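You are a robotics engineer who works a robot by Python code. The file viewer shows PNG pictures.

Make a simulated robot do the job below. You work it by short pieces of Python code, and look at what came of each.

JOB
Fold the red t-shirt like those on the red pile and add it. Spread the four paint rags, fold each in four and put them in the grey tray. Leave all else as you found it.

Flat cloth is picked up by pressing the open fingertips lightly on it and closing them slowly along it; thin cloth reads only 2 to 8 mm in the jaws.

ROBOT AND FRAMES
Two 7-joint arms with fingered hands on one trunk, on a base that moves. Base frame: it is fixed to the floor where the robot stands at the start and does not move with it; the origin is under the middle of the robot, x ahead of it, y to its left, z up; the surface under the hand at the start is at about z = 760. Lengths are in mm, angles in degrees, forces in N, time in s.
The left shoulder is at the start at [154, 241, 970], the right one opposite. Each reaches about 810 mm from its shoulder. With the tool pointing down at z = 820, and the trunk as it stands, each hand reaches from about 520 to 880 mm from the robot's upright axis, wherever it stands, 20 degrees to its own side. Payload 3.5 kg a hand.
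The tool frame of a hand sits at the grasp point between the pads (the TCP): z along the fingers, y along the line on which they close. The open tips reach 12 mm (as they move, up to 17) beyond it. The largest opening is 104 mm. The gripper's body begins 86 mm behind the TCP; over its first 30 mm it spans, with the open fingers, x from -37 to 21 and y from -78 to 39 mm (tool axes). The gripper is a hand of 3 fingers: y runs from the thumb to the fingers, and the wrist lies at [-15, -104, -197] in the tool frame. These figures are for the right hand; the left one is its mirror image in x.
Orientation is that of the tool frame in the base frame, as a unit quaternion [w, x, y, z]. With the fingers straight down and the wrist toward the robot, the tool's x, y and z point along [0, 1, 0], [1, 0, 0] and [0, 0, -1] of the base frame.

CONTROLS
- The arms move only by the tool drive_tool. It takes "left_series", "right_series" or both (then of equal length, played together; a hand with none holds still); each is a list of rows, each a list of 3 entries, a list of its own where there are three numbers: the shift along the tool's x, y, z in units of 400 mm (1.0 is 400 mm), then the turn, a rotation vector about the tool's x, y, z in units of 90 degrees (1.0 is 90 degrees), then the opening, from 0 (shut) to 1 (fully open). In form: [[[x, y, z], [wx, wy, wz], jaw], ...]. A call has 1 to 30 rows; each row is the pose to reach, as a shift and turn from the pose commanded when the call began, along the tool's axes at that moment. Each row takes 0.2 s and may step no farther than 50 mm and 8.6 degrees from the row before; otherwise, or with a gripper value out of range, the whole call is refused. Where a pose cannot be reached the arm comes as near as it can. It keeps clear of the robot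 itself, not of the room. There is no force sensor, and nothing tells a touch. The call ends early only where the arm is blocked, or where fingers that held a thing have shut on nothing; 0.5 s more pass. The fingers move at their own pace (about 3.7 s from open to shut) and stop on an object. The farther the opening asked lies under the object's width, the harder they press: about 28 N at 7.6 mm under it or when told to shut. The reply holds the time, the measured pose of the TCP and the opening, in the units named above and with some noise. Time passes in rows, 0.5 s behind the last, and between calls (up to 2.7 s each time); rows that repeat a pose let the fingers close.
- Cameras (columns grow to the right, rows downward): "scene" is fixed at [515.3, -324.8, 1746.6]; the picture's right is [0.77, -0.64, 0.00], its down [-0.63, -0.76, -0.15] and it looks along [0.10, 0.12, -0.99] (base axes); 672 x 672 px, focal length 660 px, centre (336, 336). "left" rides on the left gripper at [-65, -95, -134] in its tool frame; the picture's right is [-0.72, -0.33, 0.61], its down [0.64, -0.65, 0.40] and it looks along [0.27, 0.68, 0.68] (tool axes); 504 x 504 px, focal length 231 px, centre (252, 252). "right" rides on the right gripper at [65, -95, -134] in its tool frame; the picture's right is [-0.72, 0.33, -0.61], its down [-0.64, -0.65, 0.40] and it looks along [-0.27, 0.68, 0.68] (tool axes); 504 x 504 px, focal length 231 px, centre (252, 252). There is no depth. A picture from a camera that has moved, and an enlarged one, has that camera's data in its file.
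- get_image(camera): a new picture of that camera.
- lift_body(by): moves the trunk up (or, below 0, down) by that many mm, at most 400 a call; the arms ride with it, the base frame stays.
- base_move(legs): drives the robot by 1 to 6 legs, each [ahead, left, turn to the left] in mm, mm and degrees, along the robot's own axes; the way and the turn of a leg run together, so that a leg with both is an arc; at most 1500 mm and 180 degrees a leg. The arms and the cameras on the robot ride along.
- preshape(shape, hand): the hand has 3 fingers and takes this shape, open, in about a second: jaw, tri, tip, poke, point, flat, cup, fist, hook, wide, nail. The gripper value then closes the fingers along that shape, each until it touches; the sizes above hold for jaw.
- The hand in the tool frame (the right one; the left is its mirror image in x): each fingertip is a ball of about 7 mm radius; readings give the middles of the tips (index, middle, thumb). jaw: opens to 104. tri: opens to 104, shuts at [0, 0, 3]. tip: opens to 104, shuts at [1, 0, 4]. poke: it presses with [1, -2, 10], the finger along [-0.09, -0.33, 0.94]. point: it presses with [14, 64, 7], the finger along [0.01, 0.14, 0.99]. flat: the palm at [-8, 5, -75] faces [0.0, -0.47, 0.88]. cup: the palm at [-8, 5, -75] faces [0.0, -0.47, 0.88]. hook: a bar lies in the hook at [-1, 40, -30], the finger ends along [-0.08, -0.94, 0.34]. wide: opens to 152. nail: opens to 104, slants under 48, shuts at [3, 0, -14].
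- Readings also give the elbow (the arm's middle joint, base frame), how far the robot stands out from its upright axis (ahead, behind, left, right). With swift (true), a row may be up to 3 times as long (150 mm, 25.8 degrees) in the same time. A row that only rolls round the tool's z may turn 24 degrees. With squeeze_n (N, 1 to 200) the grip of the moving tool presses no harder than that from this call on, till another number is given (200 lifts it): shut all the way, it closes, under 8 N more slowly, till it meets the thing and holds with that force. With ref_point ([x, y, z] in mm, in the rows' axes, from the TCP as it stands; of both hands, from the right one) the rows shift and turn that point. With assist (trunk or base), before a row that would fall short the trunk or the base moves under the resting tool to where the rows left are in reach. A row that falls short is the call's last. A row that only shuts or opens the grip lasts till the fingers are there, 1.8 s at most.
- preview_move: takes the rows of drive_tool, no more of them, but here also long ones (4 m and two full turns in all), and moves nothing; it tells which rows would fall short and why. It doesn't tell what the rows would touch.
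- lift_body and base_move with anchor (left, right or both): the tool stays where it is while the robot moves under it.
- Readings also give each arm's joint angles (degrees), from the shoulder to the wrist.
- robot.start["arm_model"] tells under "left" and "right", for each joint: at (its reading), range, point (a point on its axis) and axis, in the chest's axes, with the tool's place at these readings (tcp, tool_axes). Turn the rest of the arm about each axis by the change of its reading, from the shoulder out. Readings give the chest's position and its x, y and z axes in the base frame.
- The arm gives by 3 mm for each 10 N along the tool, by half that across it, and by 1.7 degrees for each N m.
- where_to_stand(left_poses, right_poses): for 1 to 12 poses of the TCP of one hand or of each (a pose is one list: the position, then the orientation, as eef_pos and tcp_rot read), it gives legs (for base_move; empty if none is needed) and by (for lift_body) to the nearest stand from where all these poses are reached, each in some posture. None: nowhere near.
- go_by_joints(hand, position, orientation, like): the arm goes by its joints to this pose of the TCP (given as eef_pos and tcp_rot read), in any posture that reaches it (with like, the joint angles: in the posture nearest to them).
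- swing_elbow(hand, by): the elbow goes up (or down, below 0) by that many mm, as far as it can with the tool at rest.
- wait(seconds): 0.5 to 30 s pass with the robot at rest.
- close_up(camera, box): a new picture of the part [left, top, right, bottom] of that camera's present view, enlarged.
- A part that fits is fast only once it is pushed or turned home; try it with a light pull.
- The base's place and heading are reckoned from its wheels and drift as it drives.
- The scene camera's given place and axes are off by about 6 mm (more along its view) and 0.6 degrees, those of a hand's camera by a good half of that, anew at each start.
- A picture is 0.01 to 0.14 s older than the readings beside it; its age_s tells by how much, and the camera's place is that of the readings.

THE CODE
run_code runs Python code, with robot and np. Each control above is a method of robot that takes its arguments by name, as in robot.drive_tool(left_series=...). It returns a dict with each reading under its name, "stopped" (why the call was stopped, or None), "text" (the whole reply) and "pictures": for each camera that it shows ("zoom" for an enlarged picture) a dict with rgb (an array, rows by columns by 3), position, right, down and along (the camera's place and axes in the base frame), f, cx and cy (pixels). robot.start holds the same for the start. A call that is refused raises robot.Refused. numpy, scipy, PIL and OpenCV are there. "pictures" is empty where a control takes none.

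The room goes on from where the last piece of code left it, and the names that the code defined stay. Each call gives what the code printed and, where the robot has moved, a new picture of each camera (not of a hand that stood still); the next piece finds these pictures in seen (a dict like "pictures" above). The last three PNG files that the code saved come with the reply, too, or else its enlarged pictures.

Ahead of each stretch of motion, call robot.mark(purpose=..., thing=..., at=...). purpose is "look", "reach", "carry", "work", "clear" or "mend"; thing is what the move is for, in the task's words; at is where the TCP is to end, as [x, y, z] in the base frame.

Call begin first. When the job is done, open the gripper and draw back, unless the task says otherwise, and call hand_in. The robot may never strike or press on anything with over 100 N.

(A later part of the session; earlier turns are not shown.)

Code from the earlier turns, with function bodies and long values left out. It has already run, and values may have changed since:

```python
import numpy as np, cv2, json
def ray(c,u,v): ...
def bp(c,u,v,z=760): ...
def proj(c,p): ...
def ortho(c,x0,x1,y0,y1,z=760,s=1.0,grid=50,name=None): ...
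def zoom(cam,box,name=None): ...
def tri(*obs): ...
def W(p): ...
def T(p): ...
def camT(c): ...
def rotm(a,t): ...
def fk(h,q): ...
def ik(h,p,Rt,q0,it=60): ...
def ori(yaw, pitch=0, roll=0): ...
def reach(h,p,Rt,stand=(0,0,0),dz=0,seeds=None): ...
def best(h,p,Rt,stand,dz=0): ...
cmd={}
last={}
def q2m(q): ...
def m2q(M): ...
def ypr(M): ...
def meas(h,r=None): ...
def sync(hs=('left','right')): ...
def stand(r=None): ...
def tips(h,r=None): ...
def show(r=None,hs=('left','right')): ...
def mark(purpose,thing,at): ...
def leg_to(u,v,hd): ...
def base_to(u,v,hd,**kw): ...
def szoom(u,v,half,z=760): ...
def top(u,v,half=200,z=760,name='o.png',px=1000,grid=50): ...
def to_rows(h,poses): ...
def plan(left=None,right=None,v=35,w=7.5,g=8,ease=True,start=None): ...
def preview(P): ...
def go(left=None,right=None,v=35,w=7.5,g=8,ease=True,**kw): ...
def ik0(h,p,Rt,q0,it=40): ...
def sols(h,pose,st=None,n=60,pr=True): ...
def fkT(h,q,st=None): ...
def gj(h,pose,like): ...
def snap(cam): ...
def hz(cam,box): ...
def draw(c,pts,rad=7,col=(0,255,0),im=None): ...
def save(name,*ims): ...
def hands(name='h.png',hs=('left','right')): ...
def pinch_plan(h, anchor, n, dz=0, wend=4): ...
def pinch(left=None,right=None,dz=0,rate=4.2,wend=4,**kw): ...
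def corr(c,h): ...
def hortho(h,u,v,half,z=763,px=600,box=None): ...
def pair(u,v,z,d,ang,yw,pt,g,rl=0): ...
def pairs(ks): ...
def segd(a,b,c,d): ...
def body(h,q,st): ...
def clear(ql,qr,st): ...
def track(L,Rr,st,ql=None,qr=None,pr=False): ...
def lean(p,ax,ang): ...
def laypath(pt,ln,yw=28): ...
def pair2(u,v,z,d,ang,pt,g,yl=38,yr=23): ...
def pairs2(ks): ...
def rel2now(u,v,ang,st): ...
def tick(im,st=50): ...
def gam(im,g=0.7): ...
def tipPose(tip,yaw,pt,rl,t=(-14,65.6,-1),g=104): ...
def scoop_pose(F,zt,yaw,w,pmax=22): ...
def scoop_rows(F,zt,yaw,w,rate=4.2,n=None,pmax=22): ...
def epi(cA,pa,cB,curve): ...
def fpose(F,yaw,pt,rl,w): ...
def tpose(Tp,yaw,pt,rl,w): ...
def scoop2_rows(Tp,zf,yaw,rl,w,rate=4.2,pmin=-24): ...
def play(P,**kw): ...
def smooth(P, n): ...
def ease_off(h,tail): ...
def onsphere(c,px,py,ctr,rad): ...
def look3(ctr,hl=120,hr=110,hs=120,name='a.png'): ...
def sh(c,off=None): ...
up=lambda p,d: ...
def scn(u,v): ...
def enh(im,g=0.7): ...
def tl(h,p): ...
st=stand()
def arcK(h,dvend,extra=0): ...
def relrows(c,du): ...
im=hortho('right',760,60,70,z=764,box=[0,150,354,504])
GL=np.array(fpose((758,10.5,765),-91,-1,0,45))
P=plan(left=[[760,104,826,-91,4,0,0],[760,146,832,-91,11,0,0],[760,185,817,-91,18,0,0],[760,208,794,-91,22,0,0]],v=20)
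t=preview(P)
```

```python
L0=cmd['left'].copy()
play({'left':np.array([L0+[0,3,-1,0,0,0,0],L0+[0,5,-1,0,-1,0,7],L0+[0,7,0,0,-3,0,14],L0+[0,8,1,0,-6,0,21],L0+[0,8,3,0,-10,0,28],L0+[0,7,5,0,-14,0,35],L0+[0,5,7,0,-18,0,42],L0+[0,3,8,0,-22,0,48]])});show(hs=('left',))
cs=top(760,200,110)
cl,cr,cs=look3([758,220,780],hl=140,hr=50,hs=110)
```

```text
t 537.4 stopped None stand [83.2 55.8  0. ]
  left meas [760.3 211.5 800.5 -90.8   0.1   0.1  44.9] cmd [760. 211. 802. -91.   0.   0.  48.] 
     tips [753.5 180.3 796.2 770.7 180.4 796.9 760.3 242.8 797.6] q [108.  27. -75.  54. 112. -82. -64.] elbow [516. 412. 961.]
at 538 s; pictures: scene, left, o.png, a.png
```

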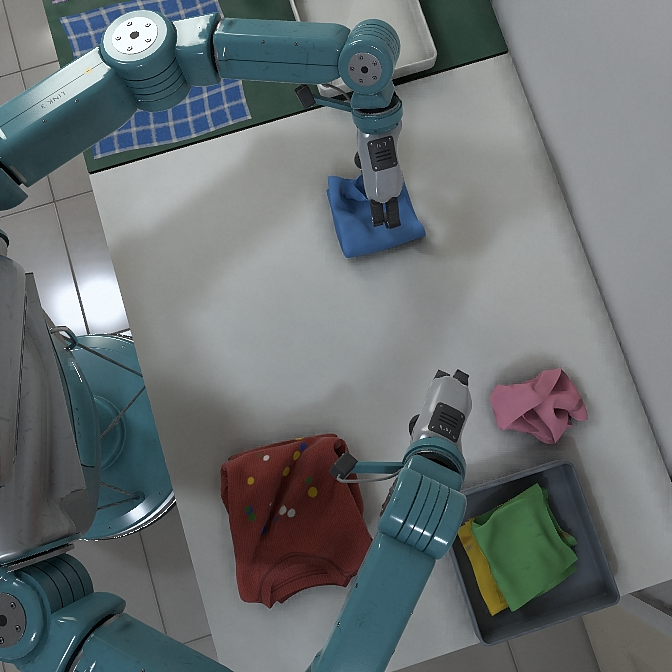

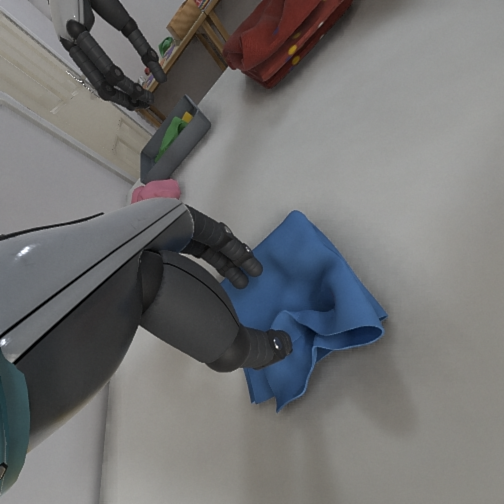

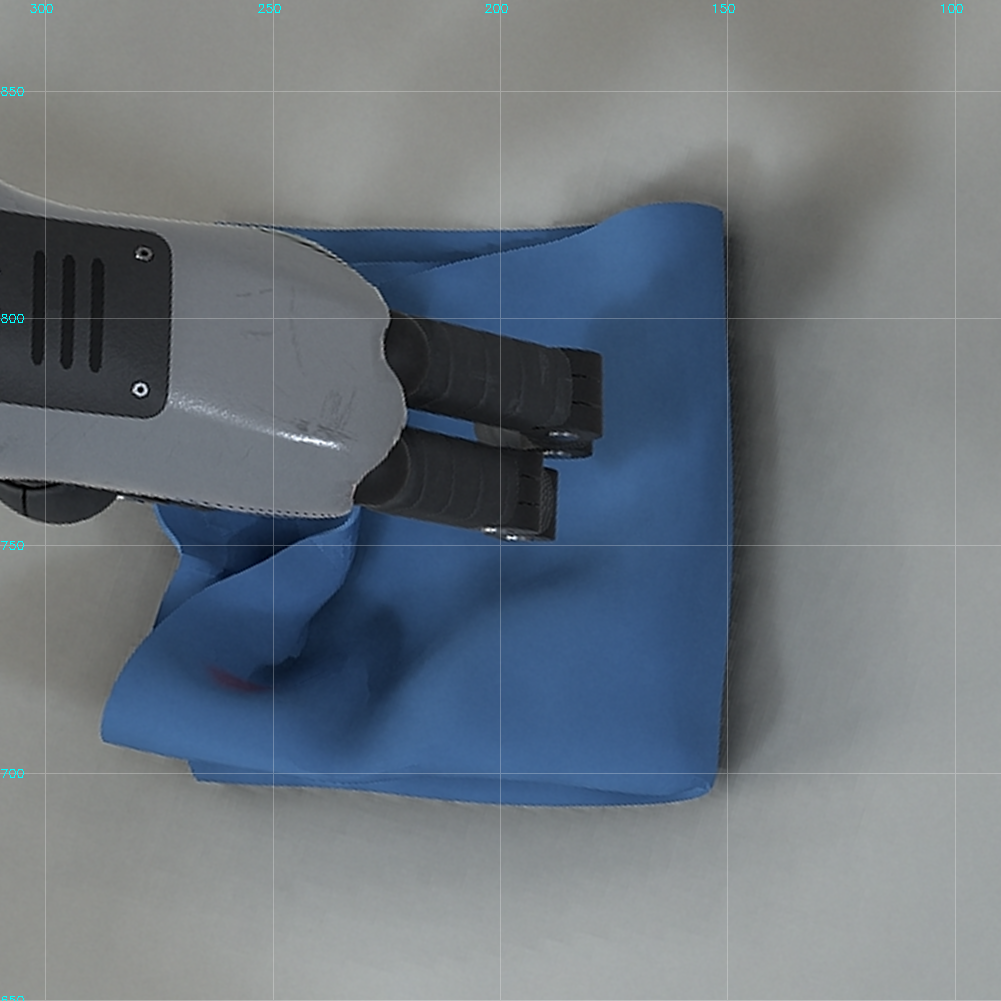

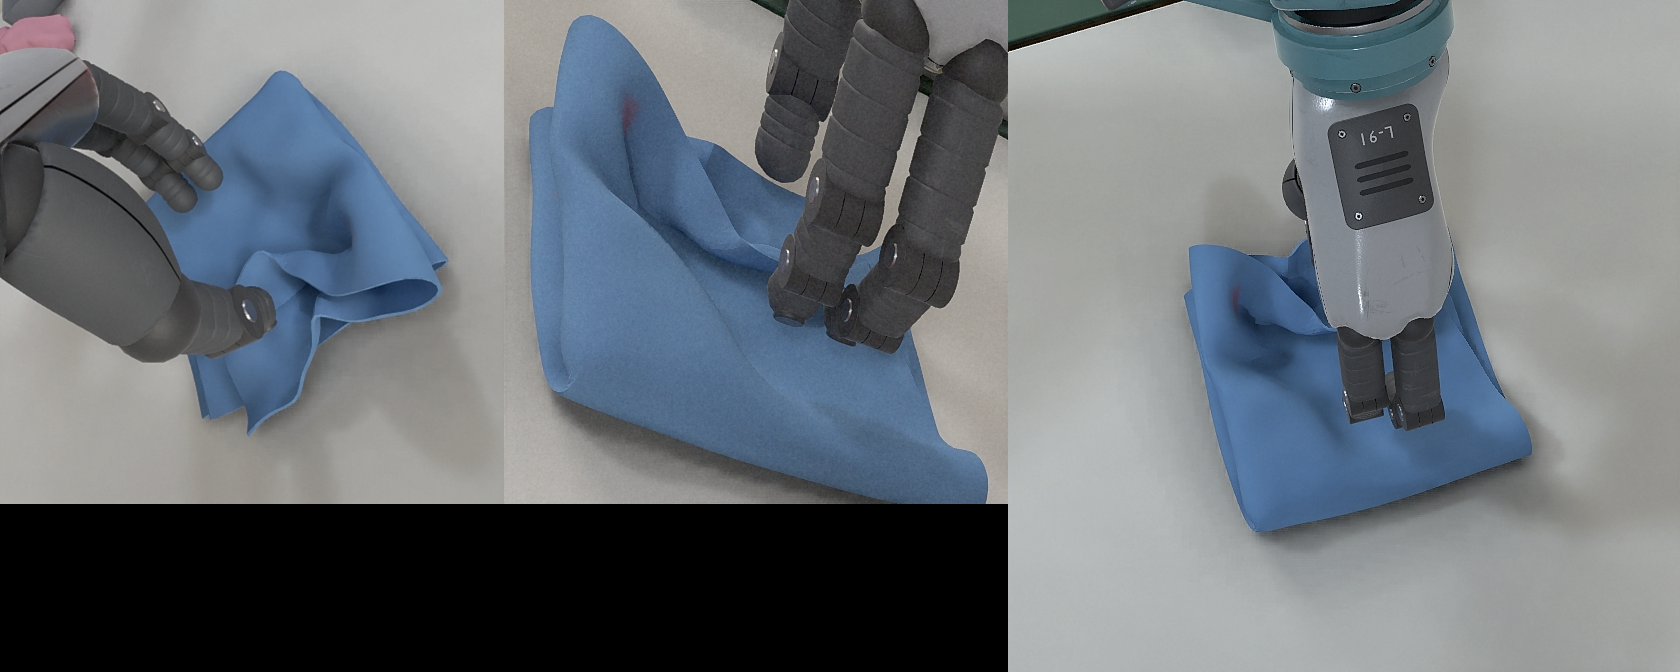

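```python
a=corr(hz('left',[230,280,390,440]),'left');p=proj(snap('right'),np.array([755,235,780.]));b=corr(hz('right',[p[0]-35,p[1]-35,p[0]+35,p[1]+35]),'right')
save('a.png',enh(a['rgb'],0.9),enh(b['rgb'],0.7))
print(tri((cl,260,253),(cs,1335-1008,328)),tri((cl,440,290),(cs,1190-1008,247)))
for px in[(260,253),(250,432),(205,415),(290,262),(318,318)]: print(px,[bp(cl,*px,z).round().tolist() for z in(765,775,785)])
```

```text
(array([753.3, 222.7, 787.2]), [0.9, 0.9]) (array([704.5, 272.8, 797.3]), [0.7, 0.7])
(260, 253) [[761.0, 210.0, 765.0], [757.0, 216.0, 775.0], [753.0, 221.0, 785.0]]
(250, 432) [[800.0, 270.0, 765.0], [794.0, 272.0, 775.0], [788.0, 274.0, 785.0]]
(205, 415) [[819.0, 255.0, 765.0], [811.0, 258.0, 775.0], [804.0, 261.0, 785.0]]
(290, 262) [[750.0, 223.0, 765.0], [747.0, 228.0, 775.0], [744.0, 233.0, 785.0]]
(318, 318) [[752.0, 249.0, 765.0], [748.0, 252.0, 775.0], [745.0, 256.0, 785.0]]
at 538 s; pictures: a.png
```

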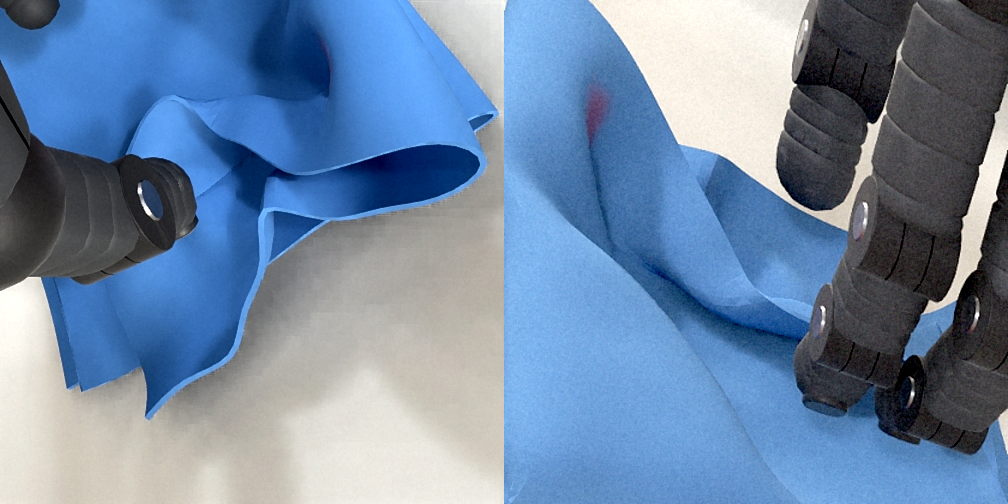

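```python
mark('work','blue rag',[790,300,790])
K=[fpose((760,190,784),-91,-7,0,45),fpose((761,203,778),-91,-11,0,42),fpose((767,224,777.5),-91,-12,0,42),fpose((780,250,778),-90,-12,0,42),fpose((790,277,781),-88,-12,0,42)]
P=plan(left=K,v=13,w=6);t=preview(P);print(len(P['left']),t[:100])
if 'short' not in t:
    play(P);show(hs=('left',))
    cs=top(760,200,110)
    cl,cr,cs=look3([758,220,780],hl=140,hr=50,hs=110)
```

```text
10 every row is in reach
left fingertips at the last pose, as now bent (base frame): [[829.0, -49.0, 78
t 540.1 stopped None stand [83.2 55.8  0. ]
  left meas [788.6 304.5 789.8 -87.9 -11.9  -0.2  41.9] cmd [789.1 304.  790.8 -88.  -12.    0.   42. ] 
     tips [783.5 277.3 779.7 800.6 277.7 779.9 787.4 333.4 793. ] q [112.  22. -80.  33. 106. -90. -76.] elbow [524. 387. 981.]
at 540 s; pictures: scene, left, o.png, a.png
```

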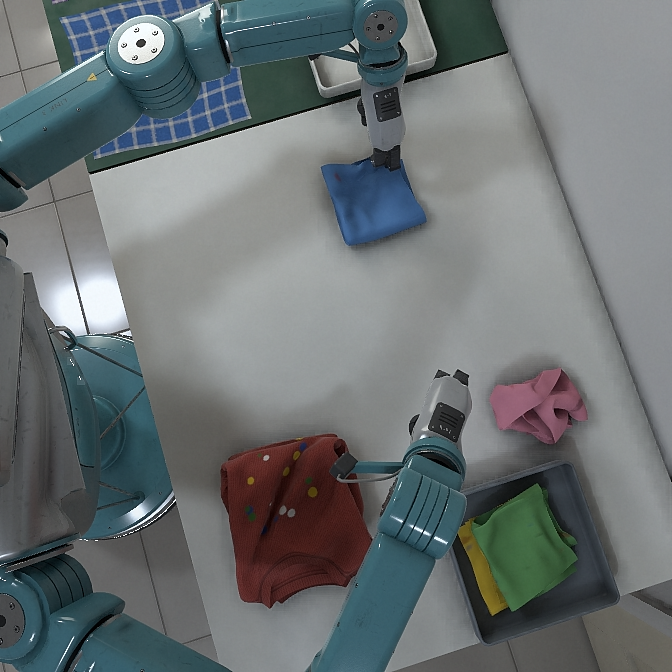

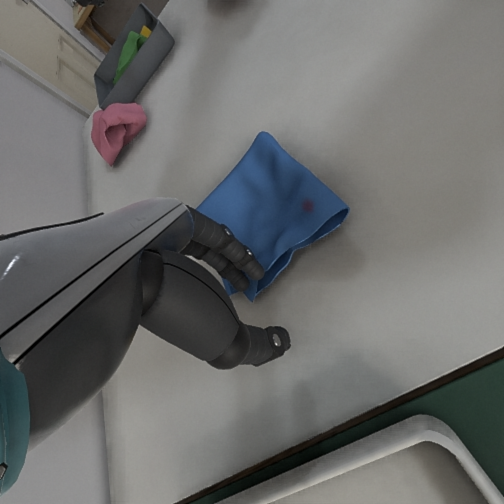

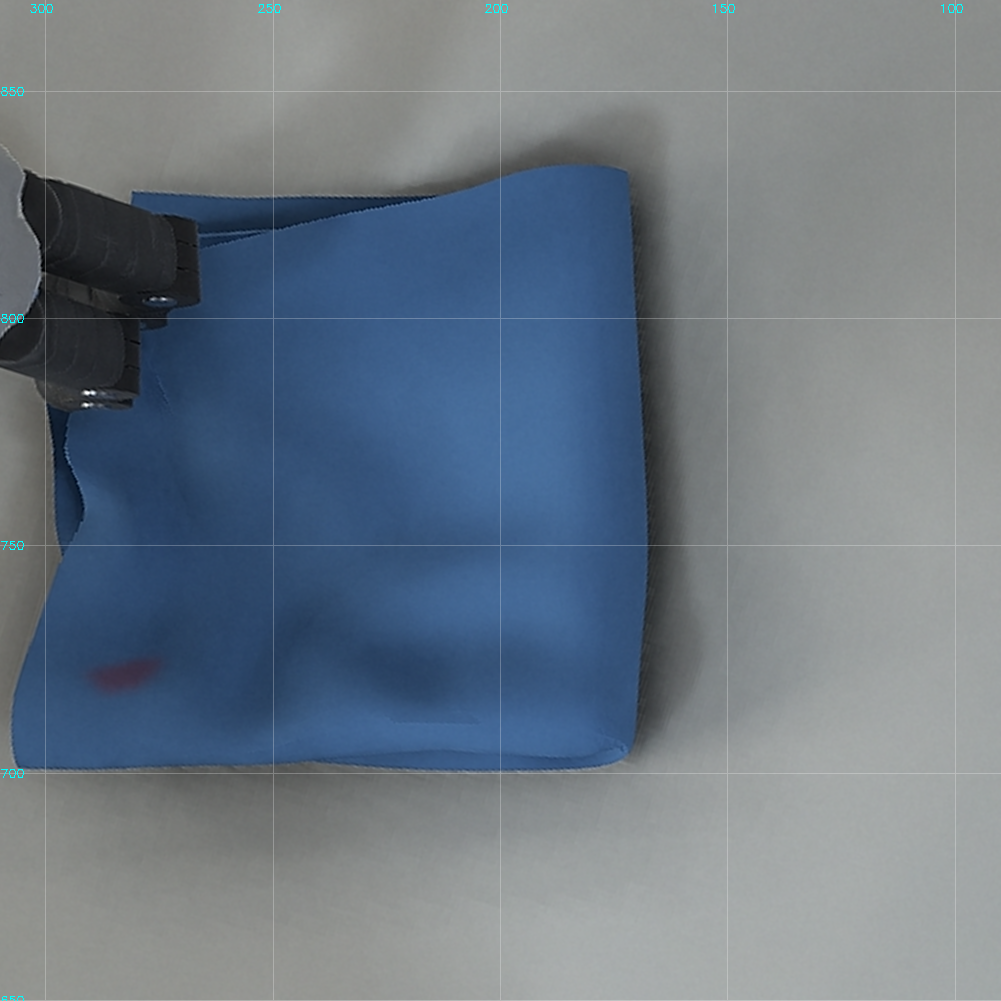

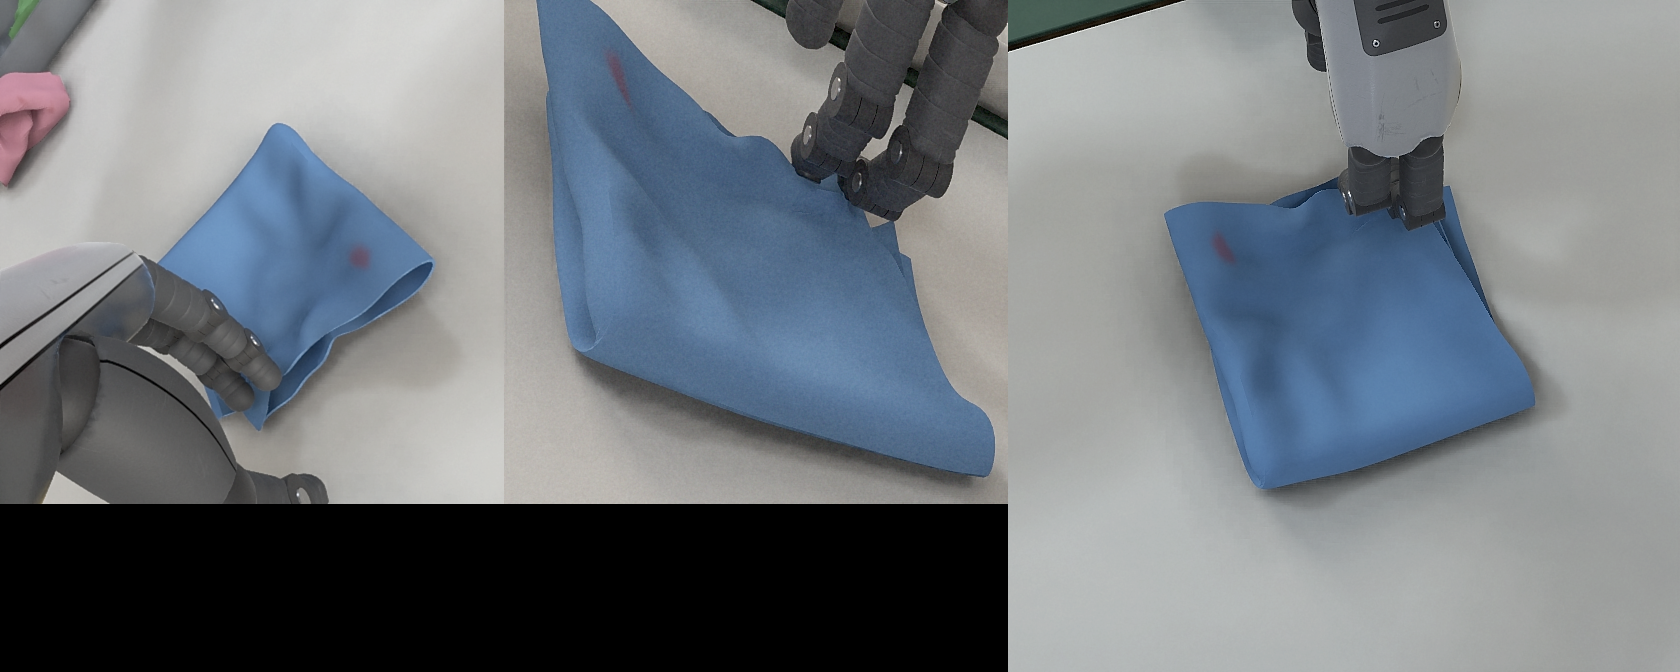

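```python
cs=top(805,-328,130,z=790,name='t.png',px=800)
mark('reach','blue rag',[766,170,769])
GR=np.array(tpose((762,149,765),80,8,-4,30));print(GR)
P=plan(left=[[786,312,830,-82,-8,0,42],[730,335,900,-55,0,-8,42],[665,330,930,-30,2,-15,40]],right=[[738,-40,880,55,4,-1,30],[755,100,830,73,7,-3,30],up(GR,28)],v=35)
print(len(P['left']),track(P['left'],P['right'],st,ql=last['r']['left_joint angles'],qr=last['r']['right_joint angles']));t=preview(P);print(t[:100])
if 'short' not in t:
    play(P);show()
    cl,cr,cs=look3([766,220,770],hl=70,hr=130,hs=110)
    save('b.png',hortho('right',766,190,70,z=768,box=[100,150,400,450]))
```

```text
[765.6 170.5 771.3  80.    8.   -4.   30. ]
11 (0, 20, 145)
every row is in reach
left fingertips at the last pose, as now bent (base frame): [[752.0, 21.0, 928
t 542.8 stopped None stand [83.2 55.8  0. ]
  left meas [665.  329.7 928.9 -29.6   2.1 -14.9  40. ] cmd [665. 330. 930. -30.   2. -15.  40.] 
     tips [684.5 310.  927.1 694.1 323.5 923.2 640.6 343.6 924.9] q [122.  67. -77. 100. 107. -71.  11.] elbow [ 374.  567. 1005.]
  right meas [764.2 170.8 799.8  79.7   8.2  -3.8  30.6] cmd [765.6 170.5 799.3  80.    8.   -4.   30. ] 
     tips [762.7 194.5 798.6 779.5 189.8 800.3 760.5 149.9 794.3] q [110.  -1. -82.  48. 106. -54. -39.] elbow [ 537. -148.  964.]
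at 543 s; pictures: scene, right, left, t.png, a.png, b.png
```

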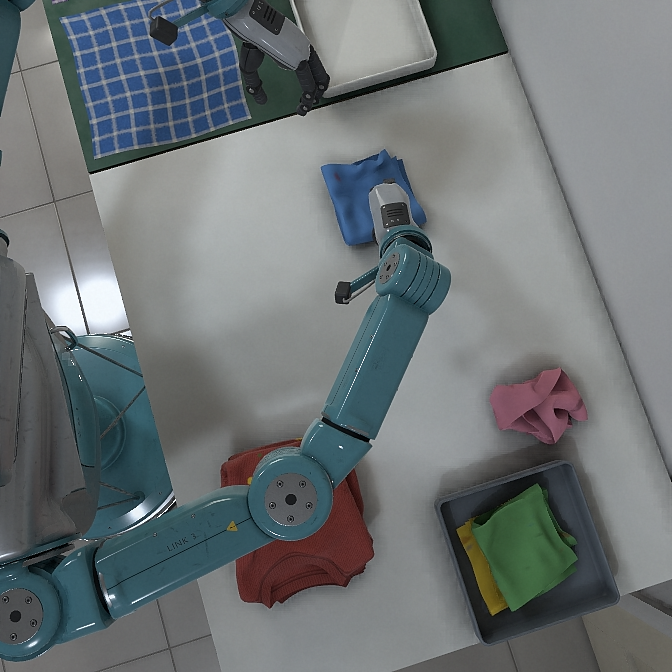

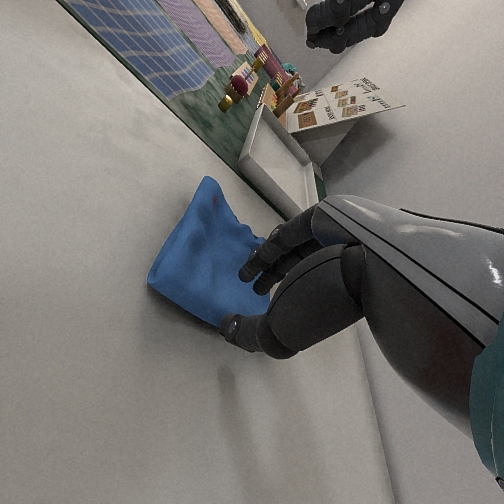

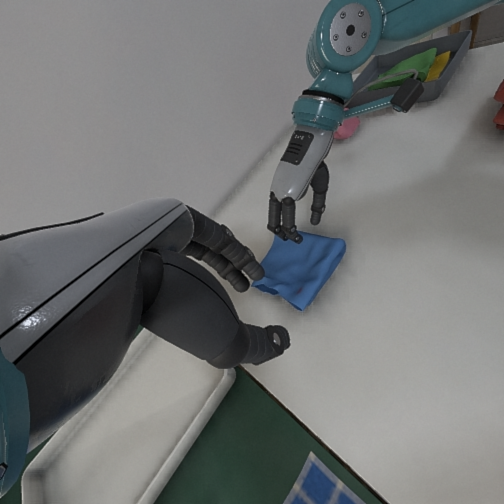

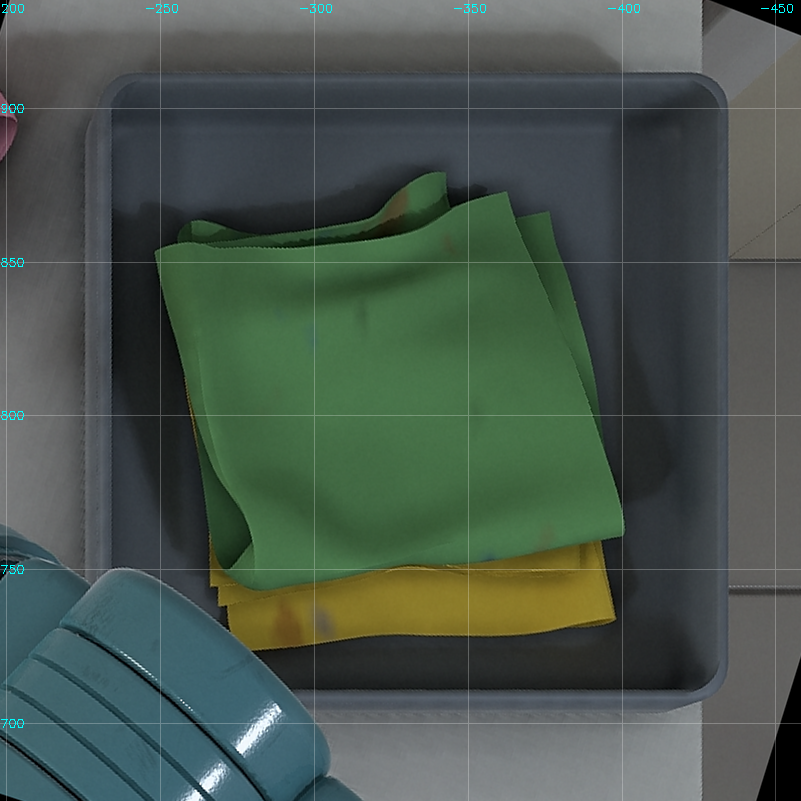

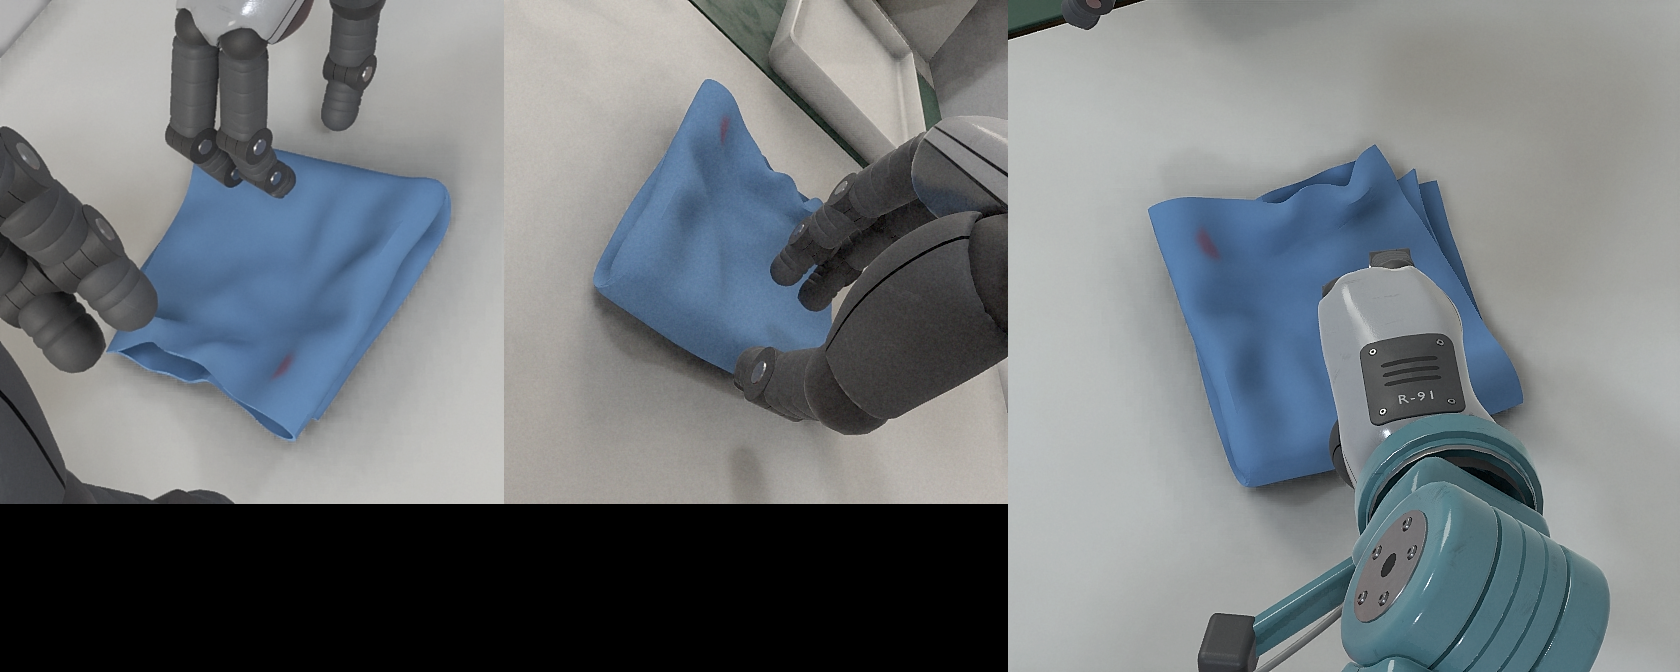

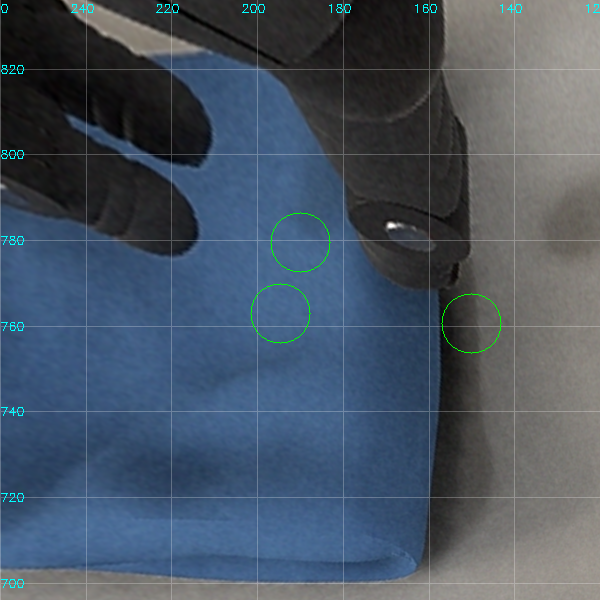

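```python
GR=np.array(tpose((762,148,765),80,8,-4,30))
go(right=[up(GR,8),GR],v=14)
pinch(right=1,dz=-1.5,wend=10,squeeze_n=12);show(hs=('right',))
mark('carry','blue rag',[806,-372,816])
play({'right':ease_off('right',[(0,2,16),(0,6,30),(0,12,48)])});show(hs=('right',))
cl,cr,cs=look3([766,200,790],hl=70,hr=130,hs=110)
```

```text
t 545.9 stopped None stand [83.2 55.8  0. ]
  right meas [766.6 178.9 773.2  80.2   8.1  -3.9  13.6] cmd [767.3 179.3 771.2  80.    8.   -4.    0. ] 
     tips [762.6 190.5 771.7 778.9 187.9 773.5 764.3 173.  771.9] q [106.  -4. -82.  44. 106. -54. -43.] elbow [ 534. -134.  949.]
t 547.4 stopped None stand [83.2 55.8  0. ]
  right meas [766.1 190.9 819.9  80.2   8.   -3.8   9.7] cmd [767.3 191.3 819.2  80.    8.   -4.    0. ] 
     tips [762.1 202.6 818.4 778.2 199.6 818.8 763.9 184.5 818.3] q [111.  -7. -79.  40. 106. -58. -41.] elbow [ 533. -118.  974.]
at 548 s; pictures: scene, right, a.png
```

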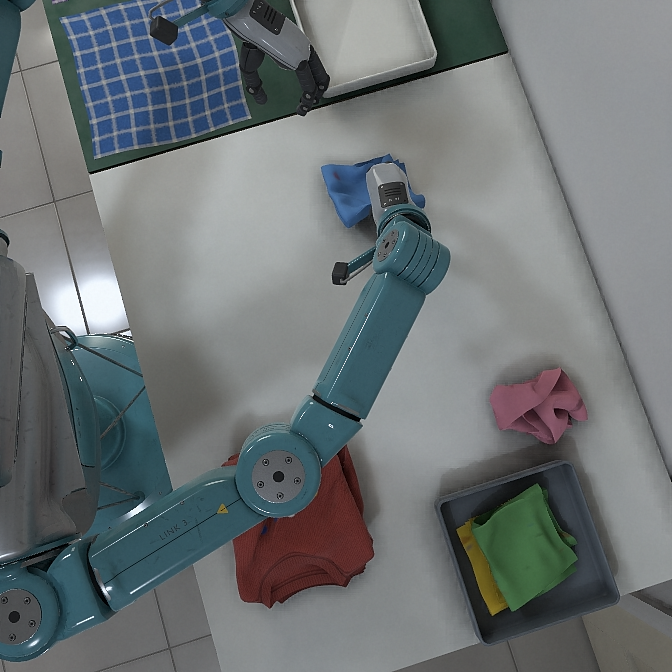

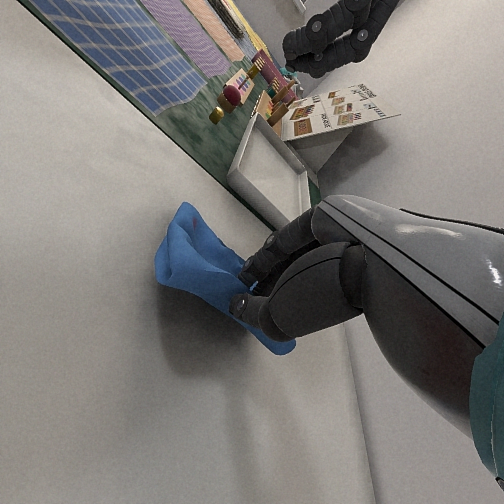

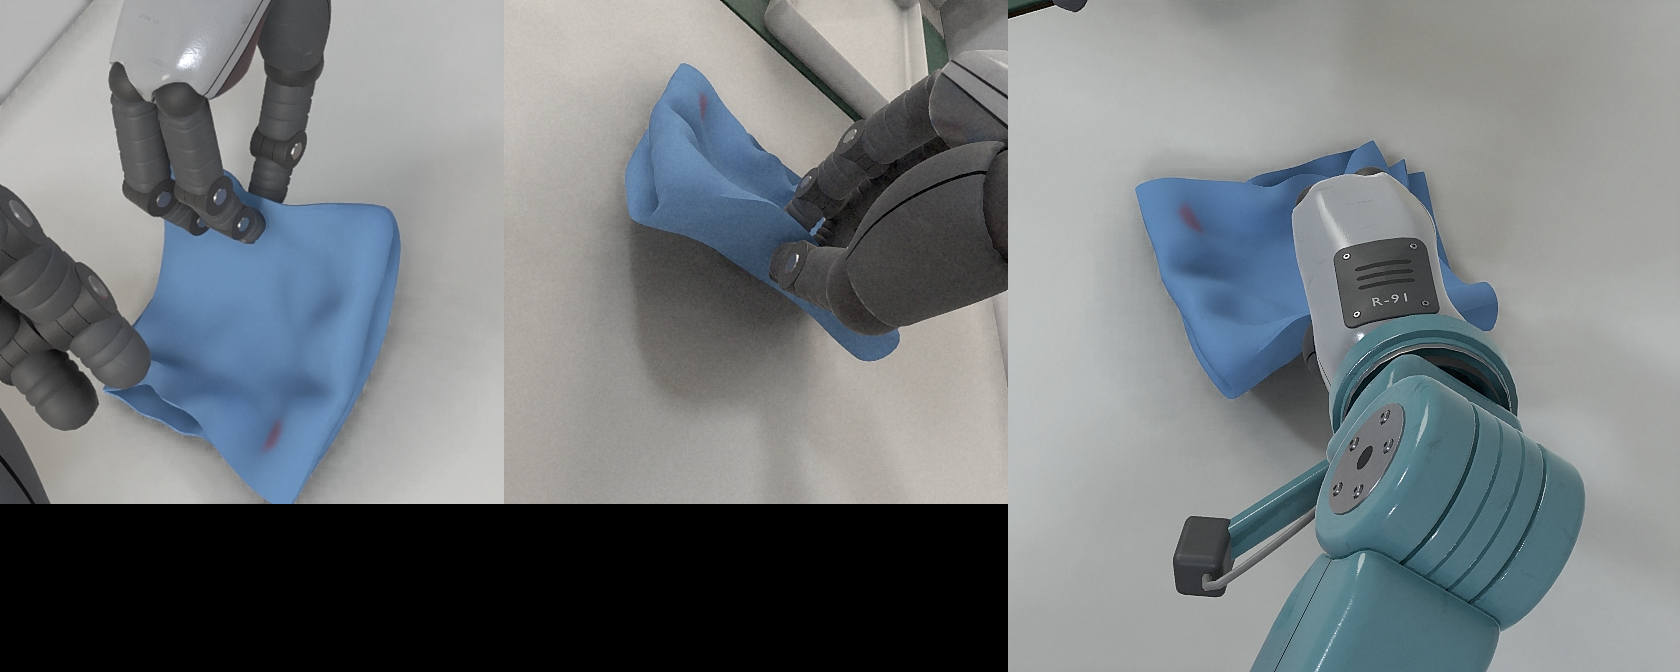

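```python
K1=[[768,192,868,80,10,-4,0],[775,140,925,80,12,-3,0],[786,-40,945,80,14,-1,0],[792,-170,938,80,16,0,0]]
K2=[[796,-215,905,80,18,0,0],[800,-268,880,80,20,0,0],[803,-322,855,80,22,0,0],[805,-352,833,80,24,0,0],[806,-372,817,80,25,0,0]]
P=plan(right=K1+K2,v=30);t=preview(P);print(len(P['right']),t[:300])
print(track([cmd['left']]*len(P['right']),P['right'],st,ql=last['r']['left_joint angles'],qr=last['r']['right_joint angles']))
if 'short' not in t:
    go(right=K1,v=30);show(hs=('right',))
    cl,cr,cs=look3([792,-170,880],hl=50,hr=150,hs=130)
```

```text
24 right hand would fall short: row 18, 19, 20, 21, 22, 23, 24 (row 18: the arm is stretched; short by 31.0 mm and 1.0 degrees; no clear posture reaches the last pose from here; it does with the base 200.0 mm ahead and 0.0 to the left; with assist the robot looks for a place from which the rows are in 
(77, 4, 102)
at 548 s; pictures: scene
```

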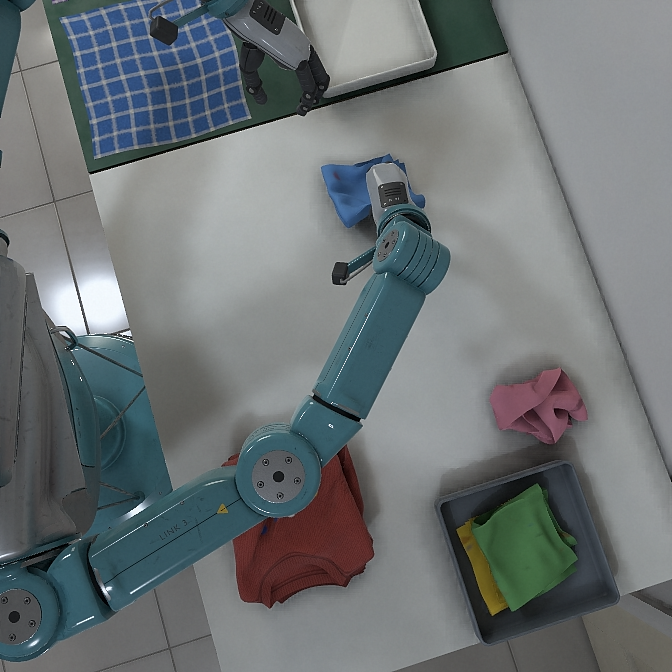

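```python
mark('carry','blue rag',[850,-326,814])
K1=[[766,190,868,80,9,-4,0],[755,135,930,70,7,-3,0],[722,-40,960,38,4,-1,0],[690,-230,960,4,2,0,0],[678,-320,930,-10,0,0,0]]
K2=[[686,-326,898,-10,-1,0,0],[744,-326,876,-10,-4,0,0],[802,-326,850,-10,-7,0,0],[832,-326,829,-10,-9,0,0],[850,-326,814,-10,-10,0,0]]
P=plan(right=K1+K2,v=30);t=preview(P);print(len(P['right']),t[:300])
print(track([cmd['left']]*len(P['right']),P['right'],st,ql=last['r']['left_joint angles'],qr=last['r']['right_joint angles']))
if 'short' not in t:
    go(right=K1,v=30);show(hs=('right',))
    cl,cr,cs=look3([690,-320,870],hl=40,hr=150,hs=130)
```

```text
29 every row is in reach
right fingertips at the last pose, as now bent (base frame): [[669.0, -629.0, 810.0], [658.0, -642.0, 809.0], [653.0, -625.0, 814.0]]
(0, 15, 100)
t 552.5 stopped None stand [83.2 55.8  0. ]
  right meas [ 677.3 -321.5  929.8  -10.1    0.1    0.1    7.4] cmd [ 678. -320.  930.  -10.    0.    0.    0.] 
     tips [ 687.  -316.5  926.5  683.9 -334.5  926.8  670.4 -321.2  929. ] q [ 147.   71. -103.  106.   80.  -80.   46.] elbow [ 343. -456. 1043.]
at 553 s; pictures: scene, right, a.png
```

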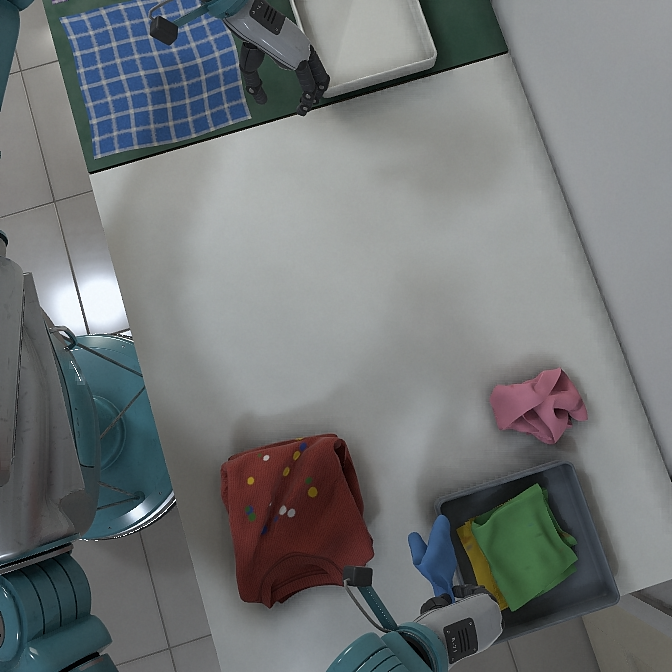

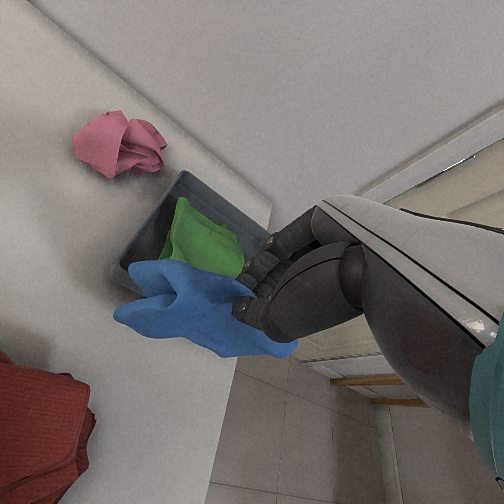

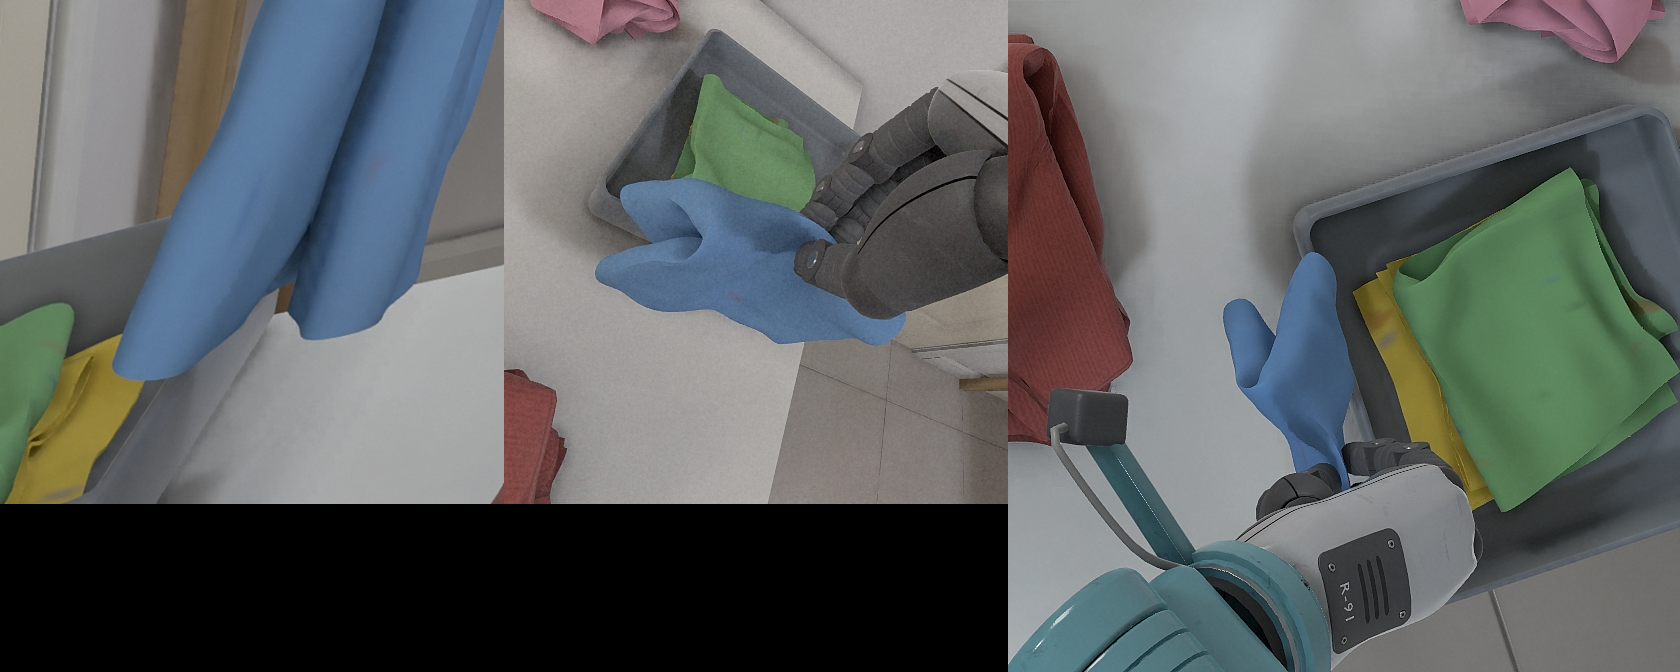

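```python
print('far',tri((cl,120,372),(cr,622-504,195),(cs,1312-1008,253)))
print('near',tri((cl,305,337),(cr,597-504,272),(cs,1235-1008,300)))
print('rim',tri((cr,592-504,205),(cs,1297-1008,217)))
print('green',tri((cr,708-504,75),(cs,1570-1008,170)))
```

```text
far (array([ 704.6, -243. ,  835.5]), [3.7, 3.6, 0.5])
near (array([ 662.8, -253.6,  830.7]), [5.8, 3.9, 2.0])
rim (array([ 709.2, -231.6,  781.6]), [0.7, 0.7])
green (array([ 849.6, -248. ,  803.2]), [0.5, 0.5])
at 553 s; pictures: none, as the robot has not moved
```

```python
K2=[[671,-328,905,-10,0,0,0],[684,-331,884,-10,-1,0,0],[744,-331,871,-10,-4,0,0],[802,-331,849,-10,-7,0,0],[832,-331,829,-10,-9,0,0],[848,-331,816,-10,-10,0,0]]
P=plan(right=K2,v=22);t=preview(P);print(len(P['right']),t[:100])
if 'short' not in t:
    play(P);show(hs=('right',))
    cl,cr,cs=look3([800,-328,800],hl=40,hr=170,hs=130)
```

```text
12 every row is in reach
right fingertips at the last pose, as now bent (base frame): [[664.0, -632.0, 
t 556.2 stopped None stand [83.2 55.8  0. ]
  right meas [ 847.  -331.7  816.4   -9.7  -10.2    0.1    7.4] cmd [ 848. -331.  816.  -10.  -10.    0.    0.] 
     tips [ 855.9 -326.5  811.6  853.  -344.5  811.9  840.  -331.4  816.8] q [ 120.   34. -100.   38.   92.  -66.   15.] elbow [ 497. -326. 1013.]
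at 556 s; pictures: scene, right, a.png
```

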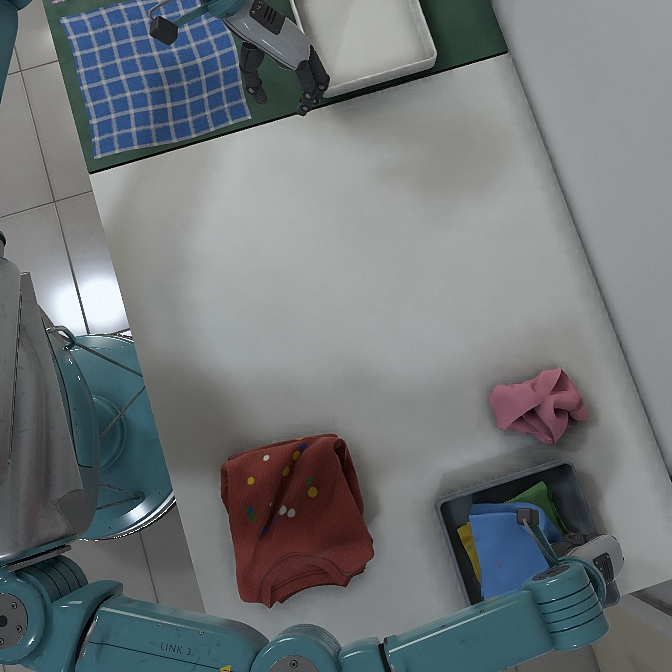

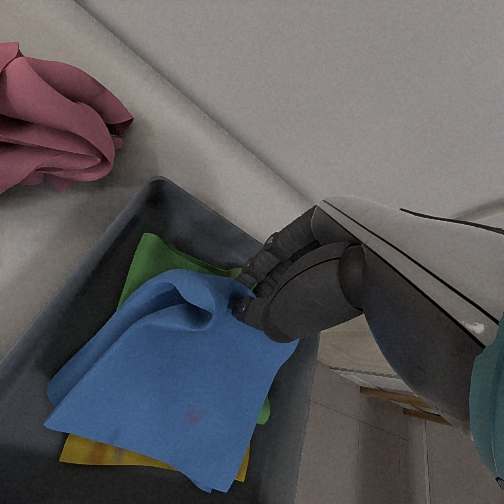

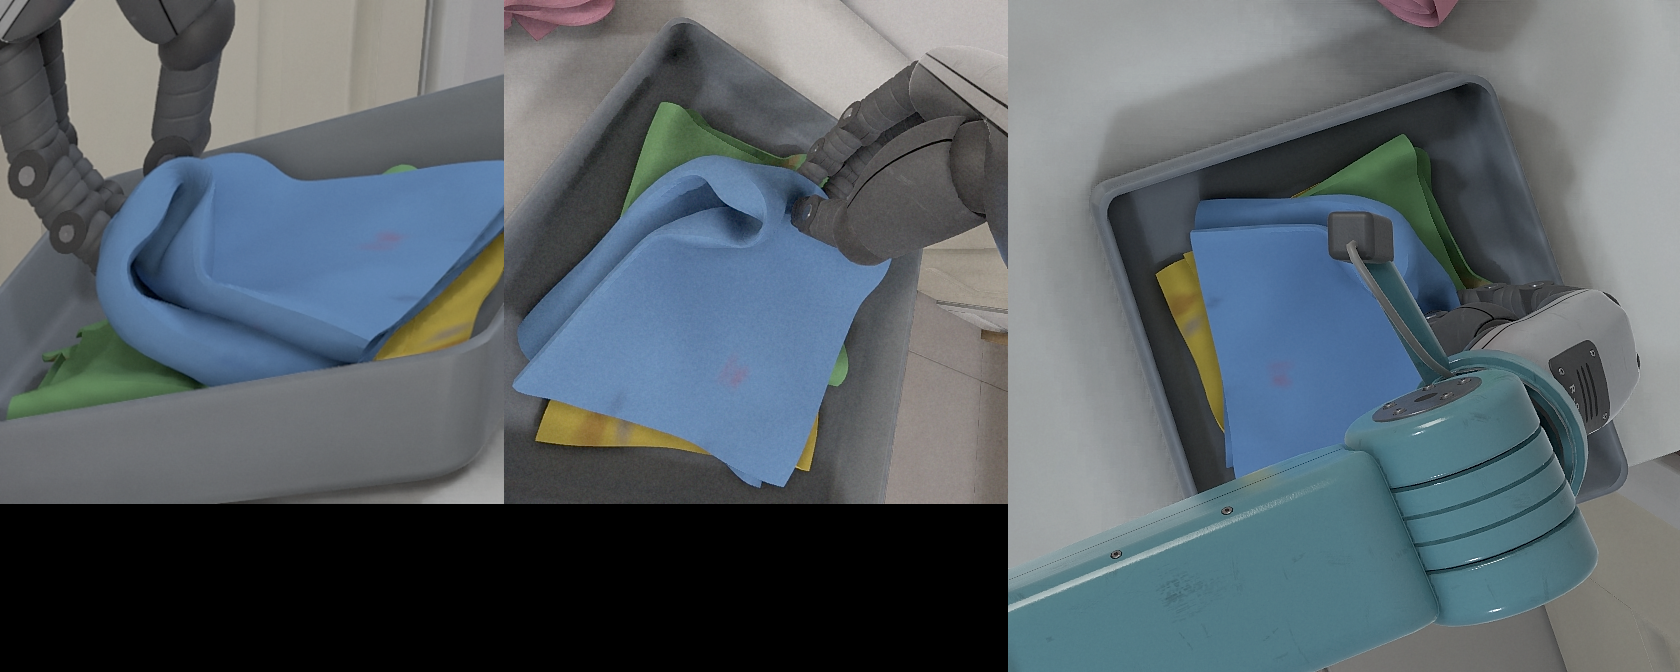

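```python
mark('clear','blue rag',[858,-325,880])
c=cmd['right'].copy()
play({'right':np.array([c+[3,0,-2,1,0,0,8],c+[7,0,-3,2,1,0,14],c+[11,0,-3,3,3,0,20],c+[16,1,-1,4,5,0,24],c+[22,2,5,5,7,0,24],c+[24,3,20,6,8,0,24],c+[18,6,45,8,9,0,26],c+[8,12,70,10,10,0,28]])});show(hs=('right',))
cl,cr,cs=look3([800,-328,800],hl=40,hr=150,hs=130)
```

```text
t 558.4 stopped None stand [83.2 55.9  0. ]
  right meas [ 855.1 -319.7  886.3    0.3   -0.1   -0.2   26. ] cmd [ 856. -319.  886.    0.    0.    0.   28.] 
     tips [ 875.3 -313.9  883.   876.6 -330.9  881.6  833.4 -320.2  882.9] q [ 128.   40. -100.   51.   92.  -62.   11.] elbow [ 476. -355. 1039.]
at 558 s; pictures: scene, right, a.png
```

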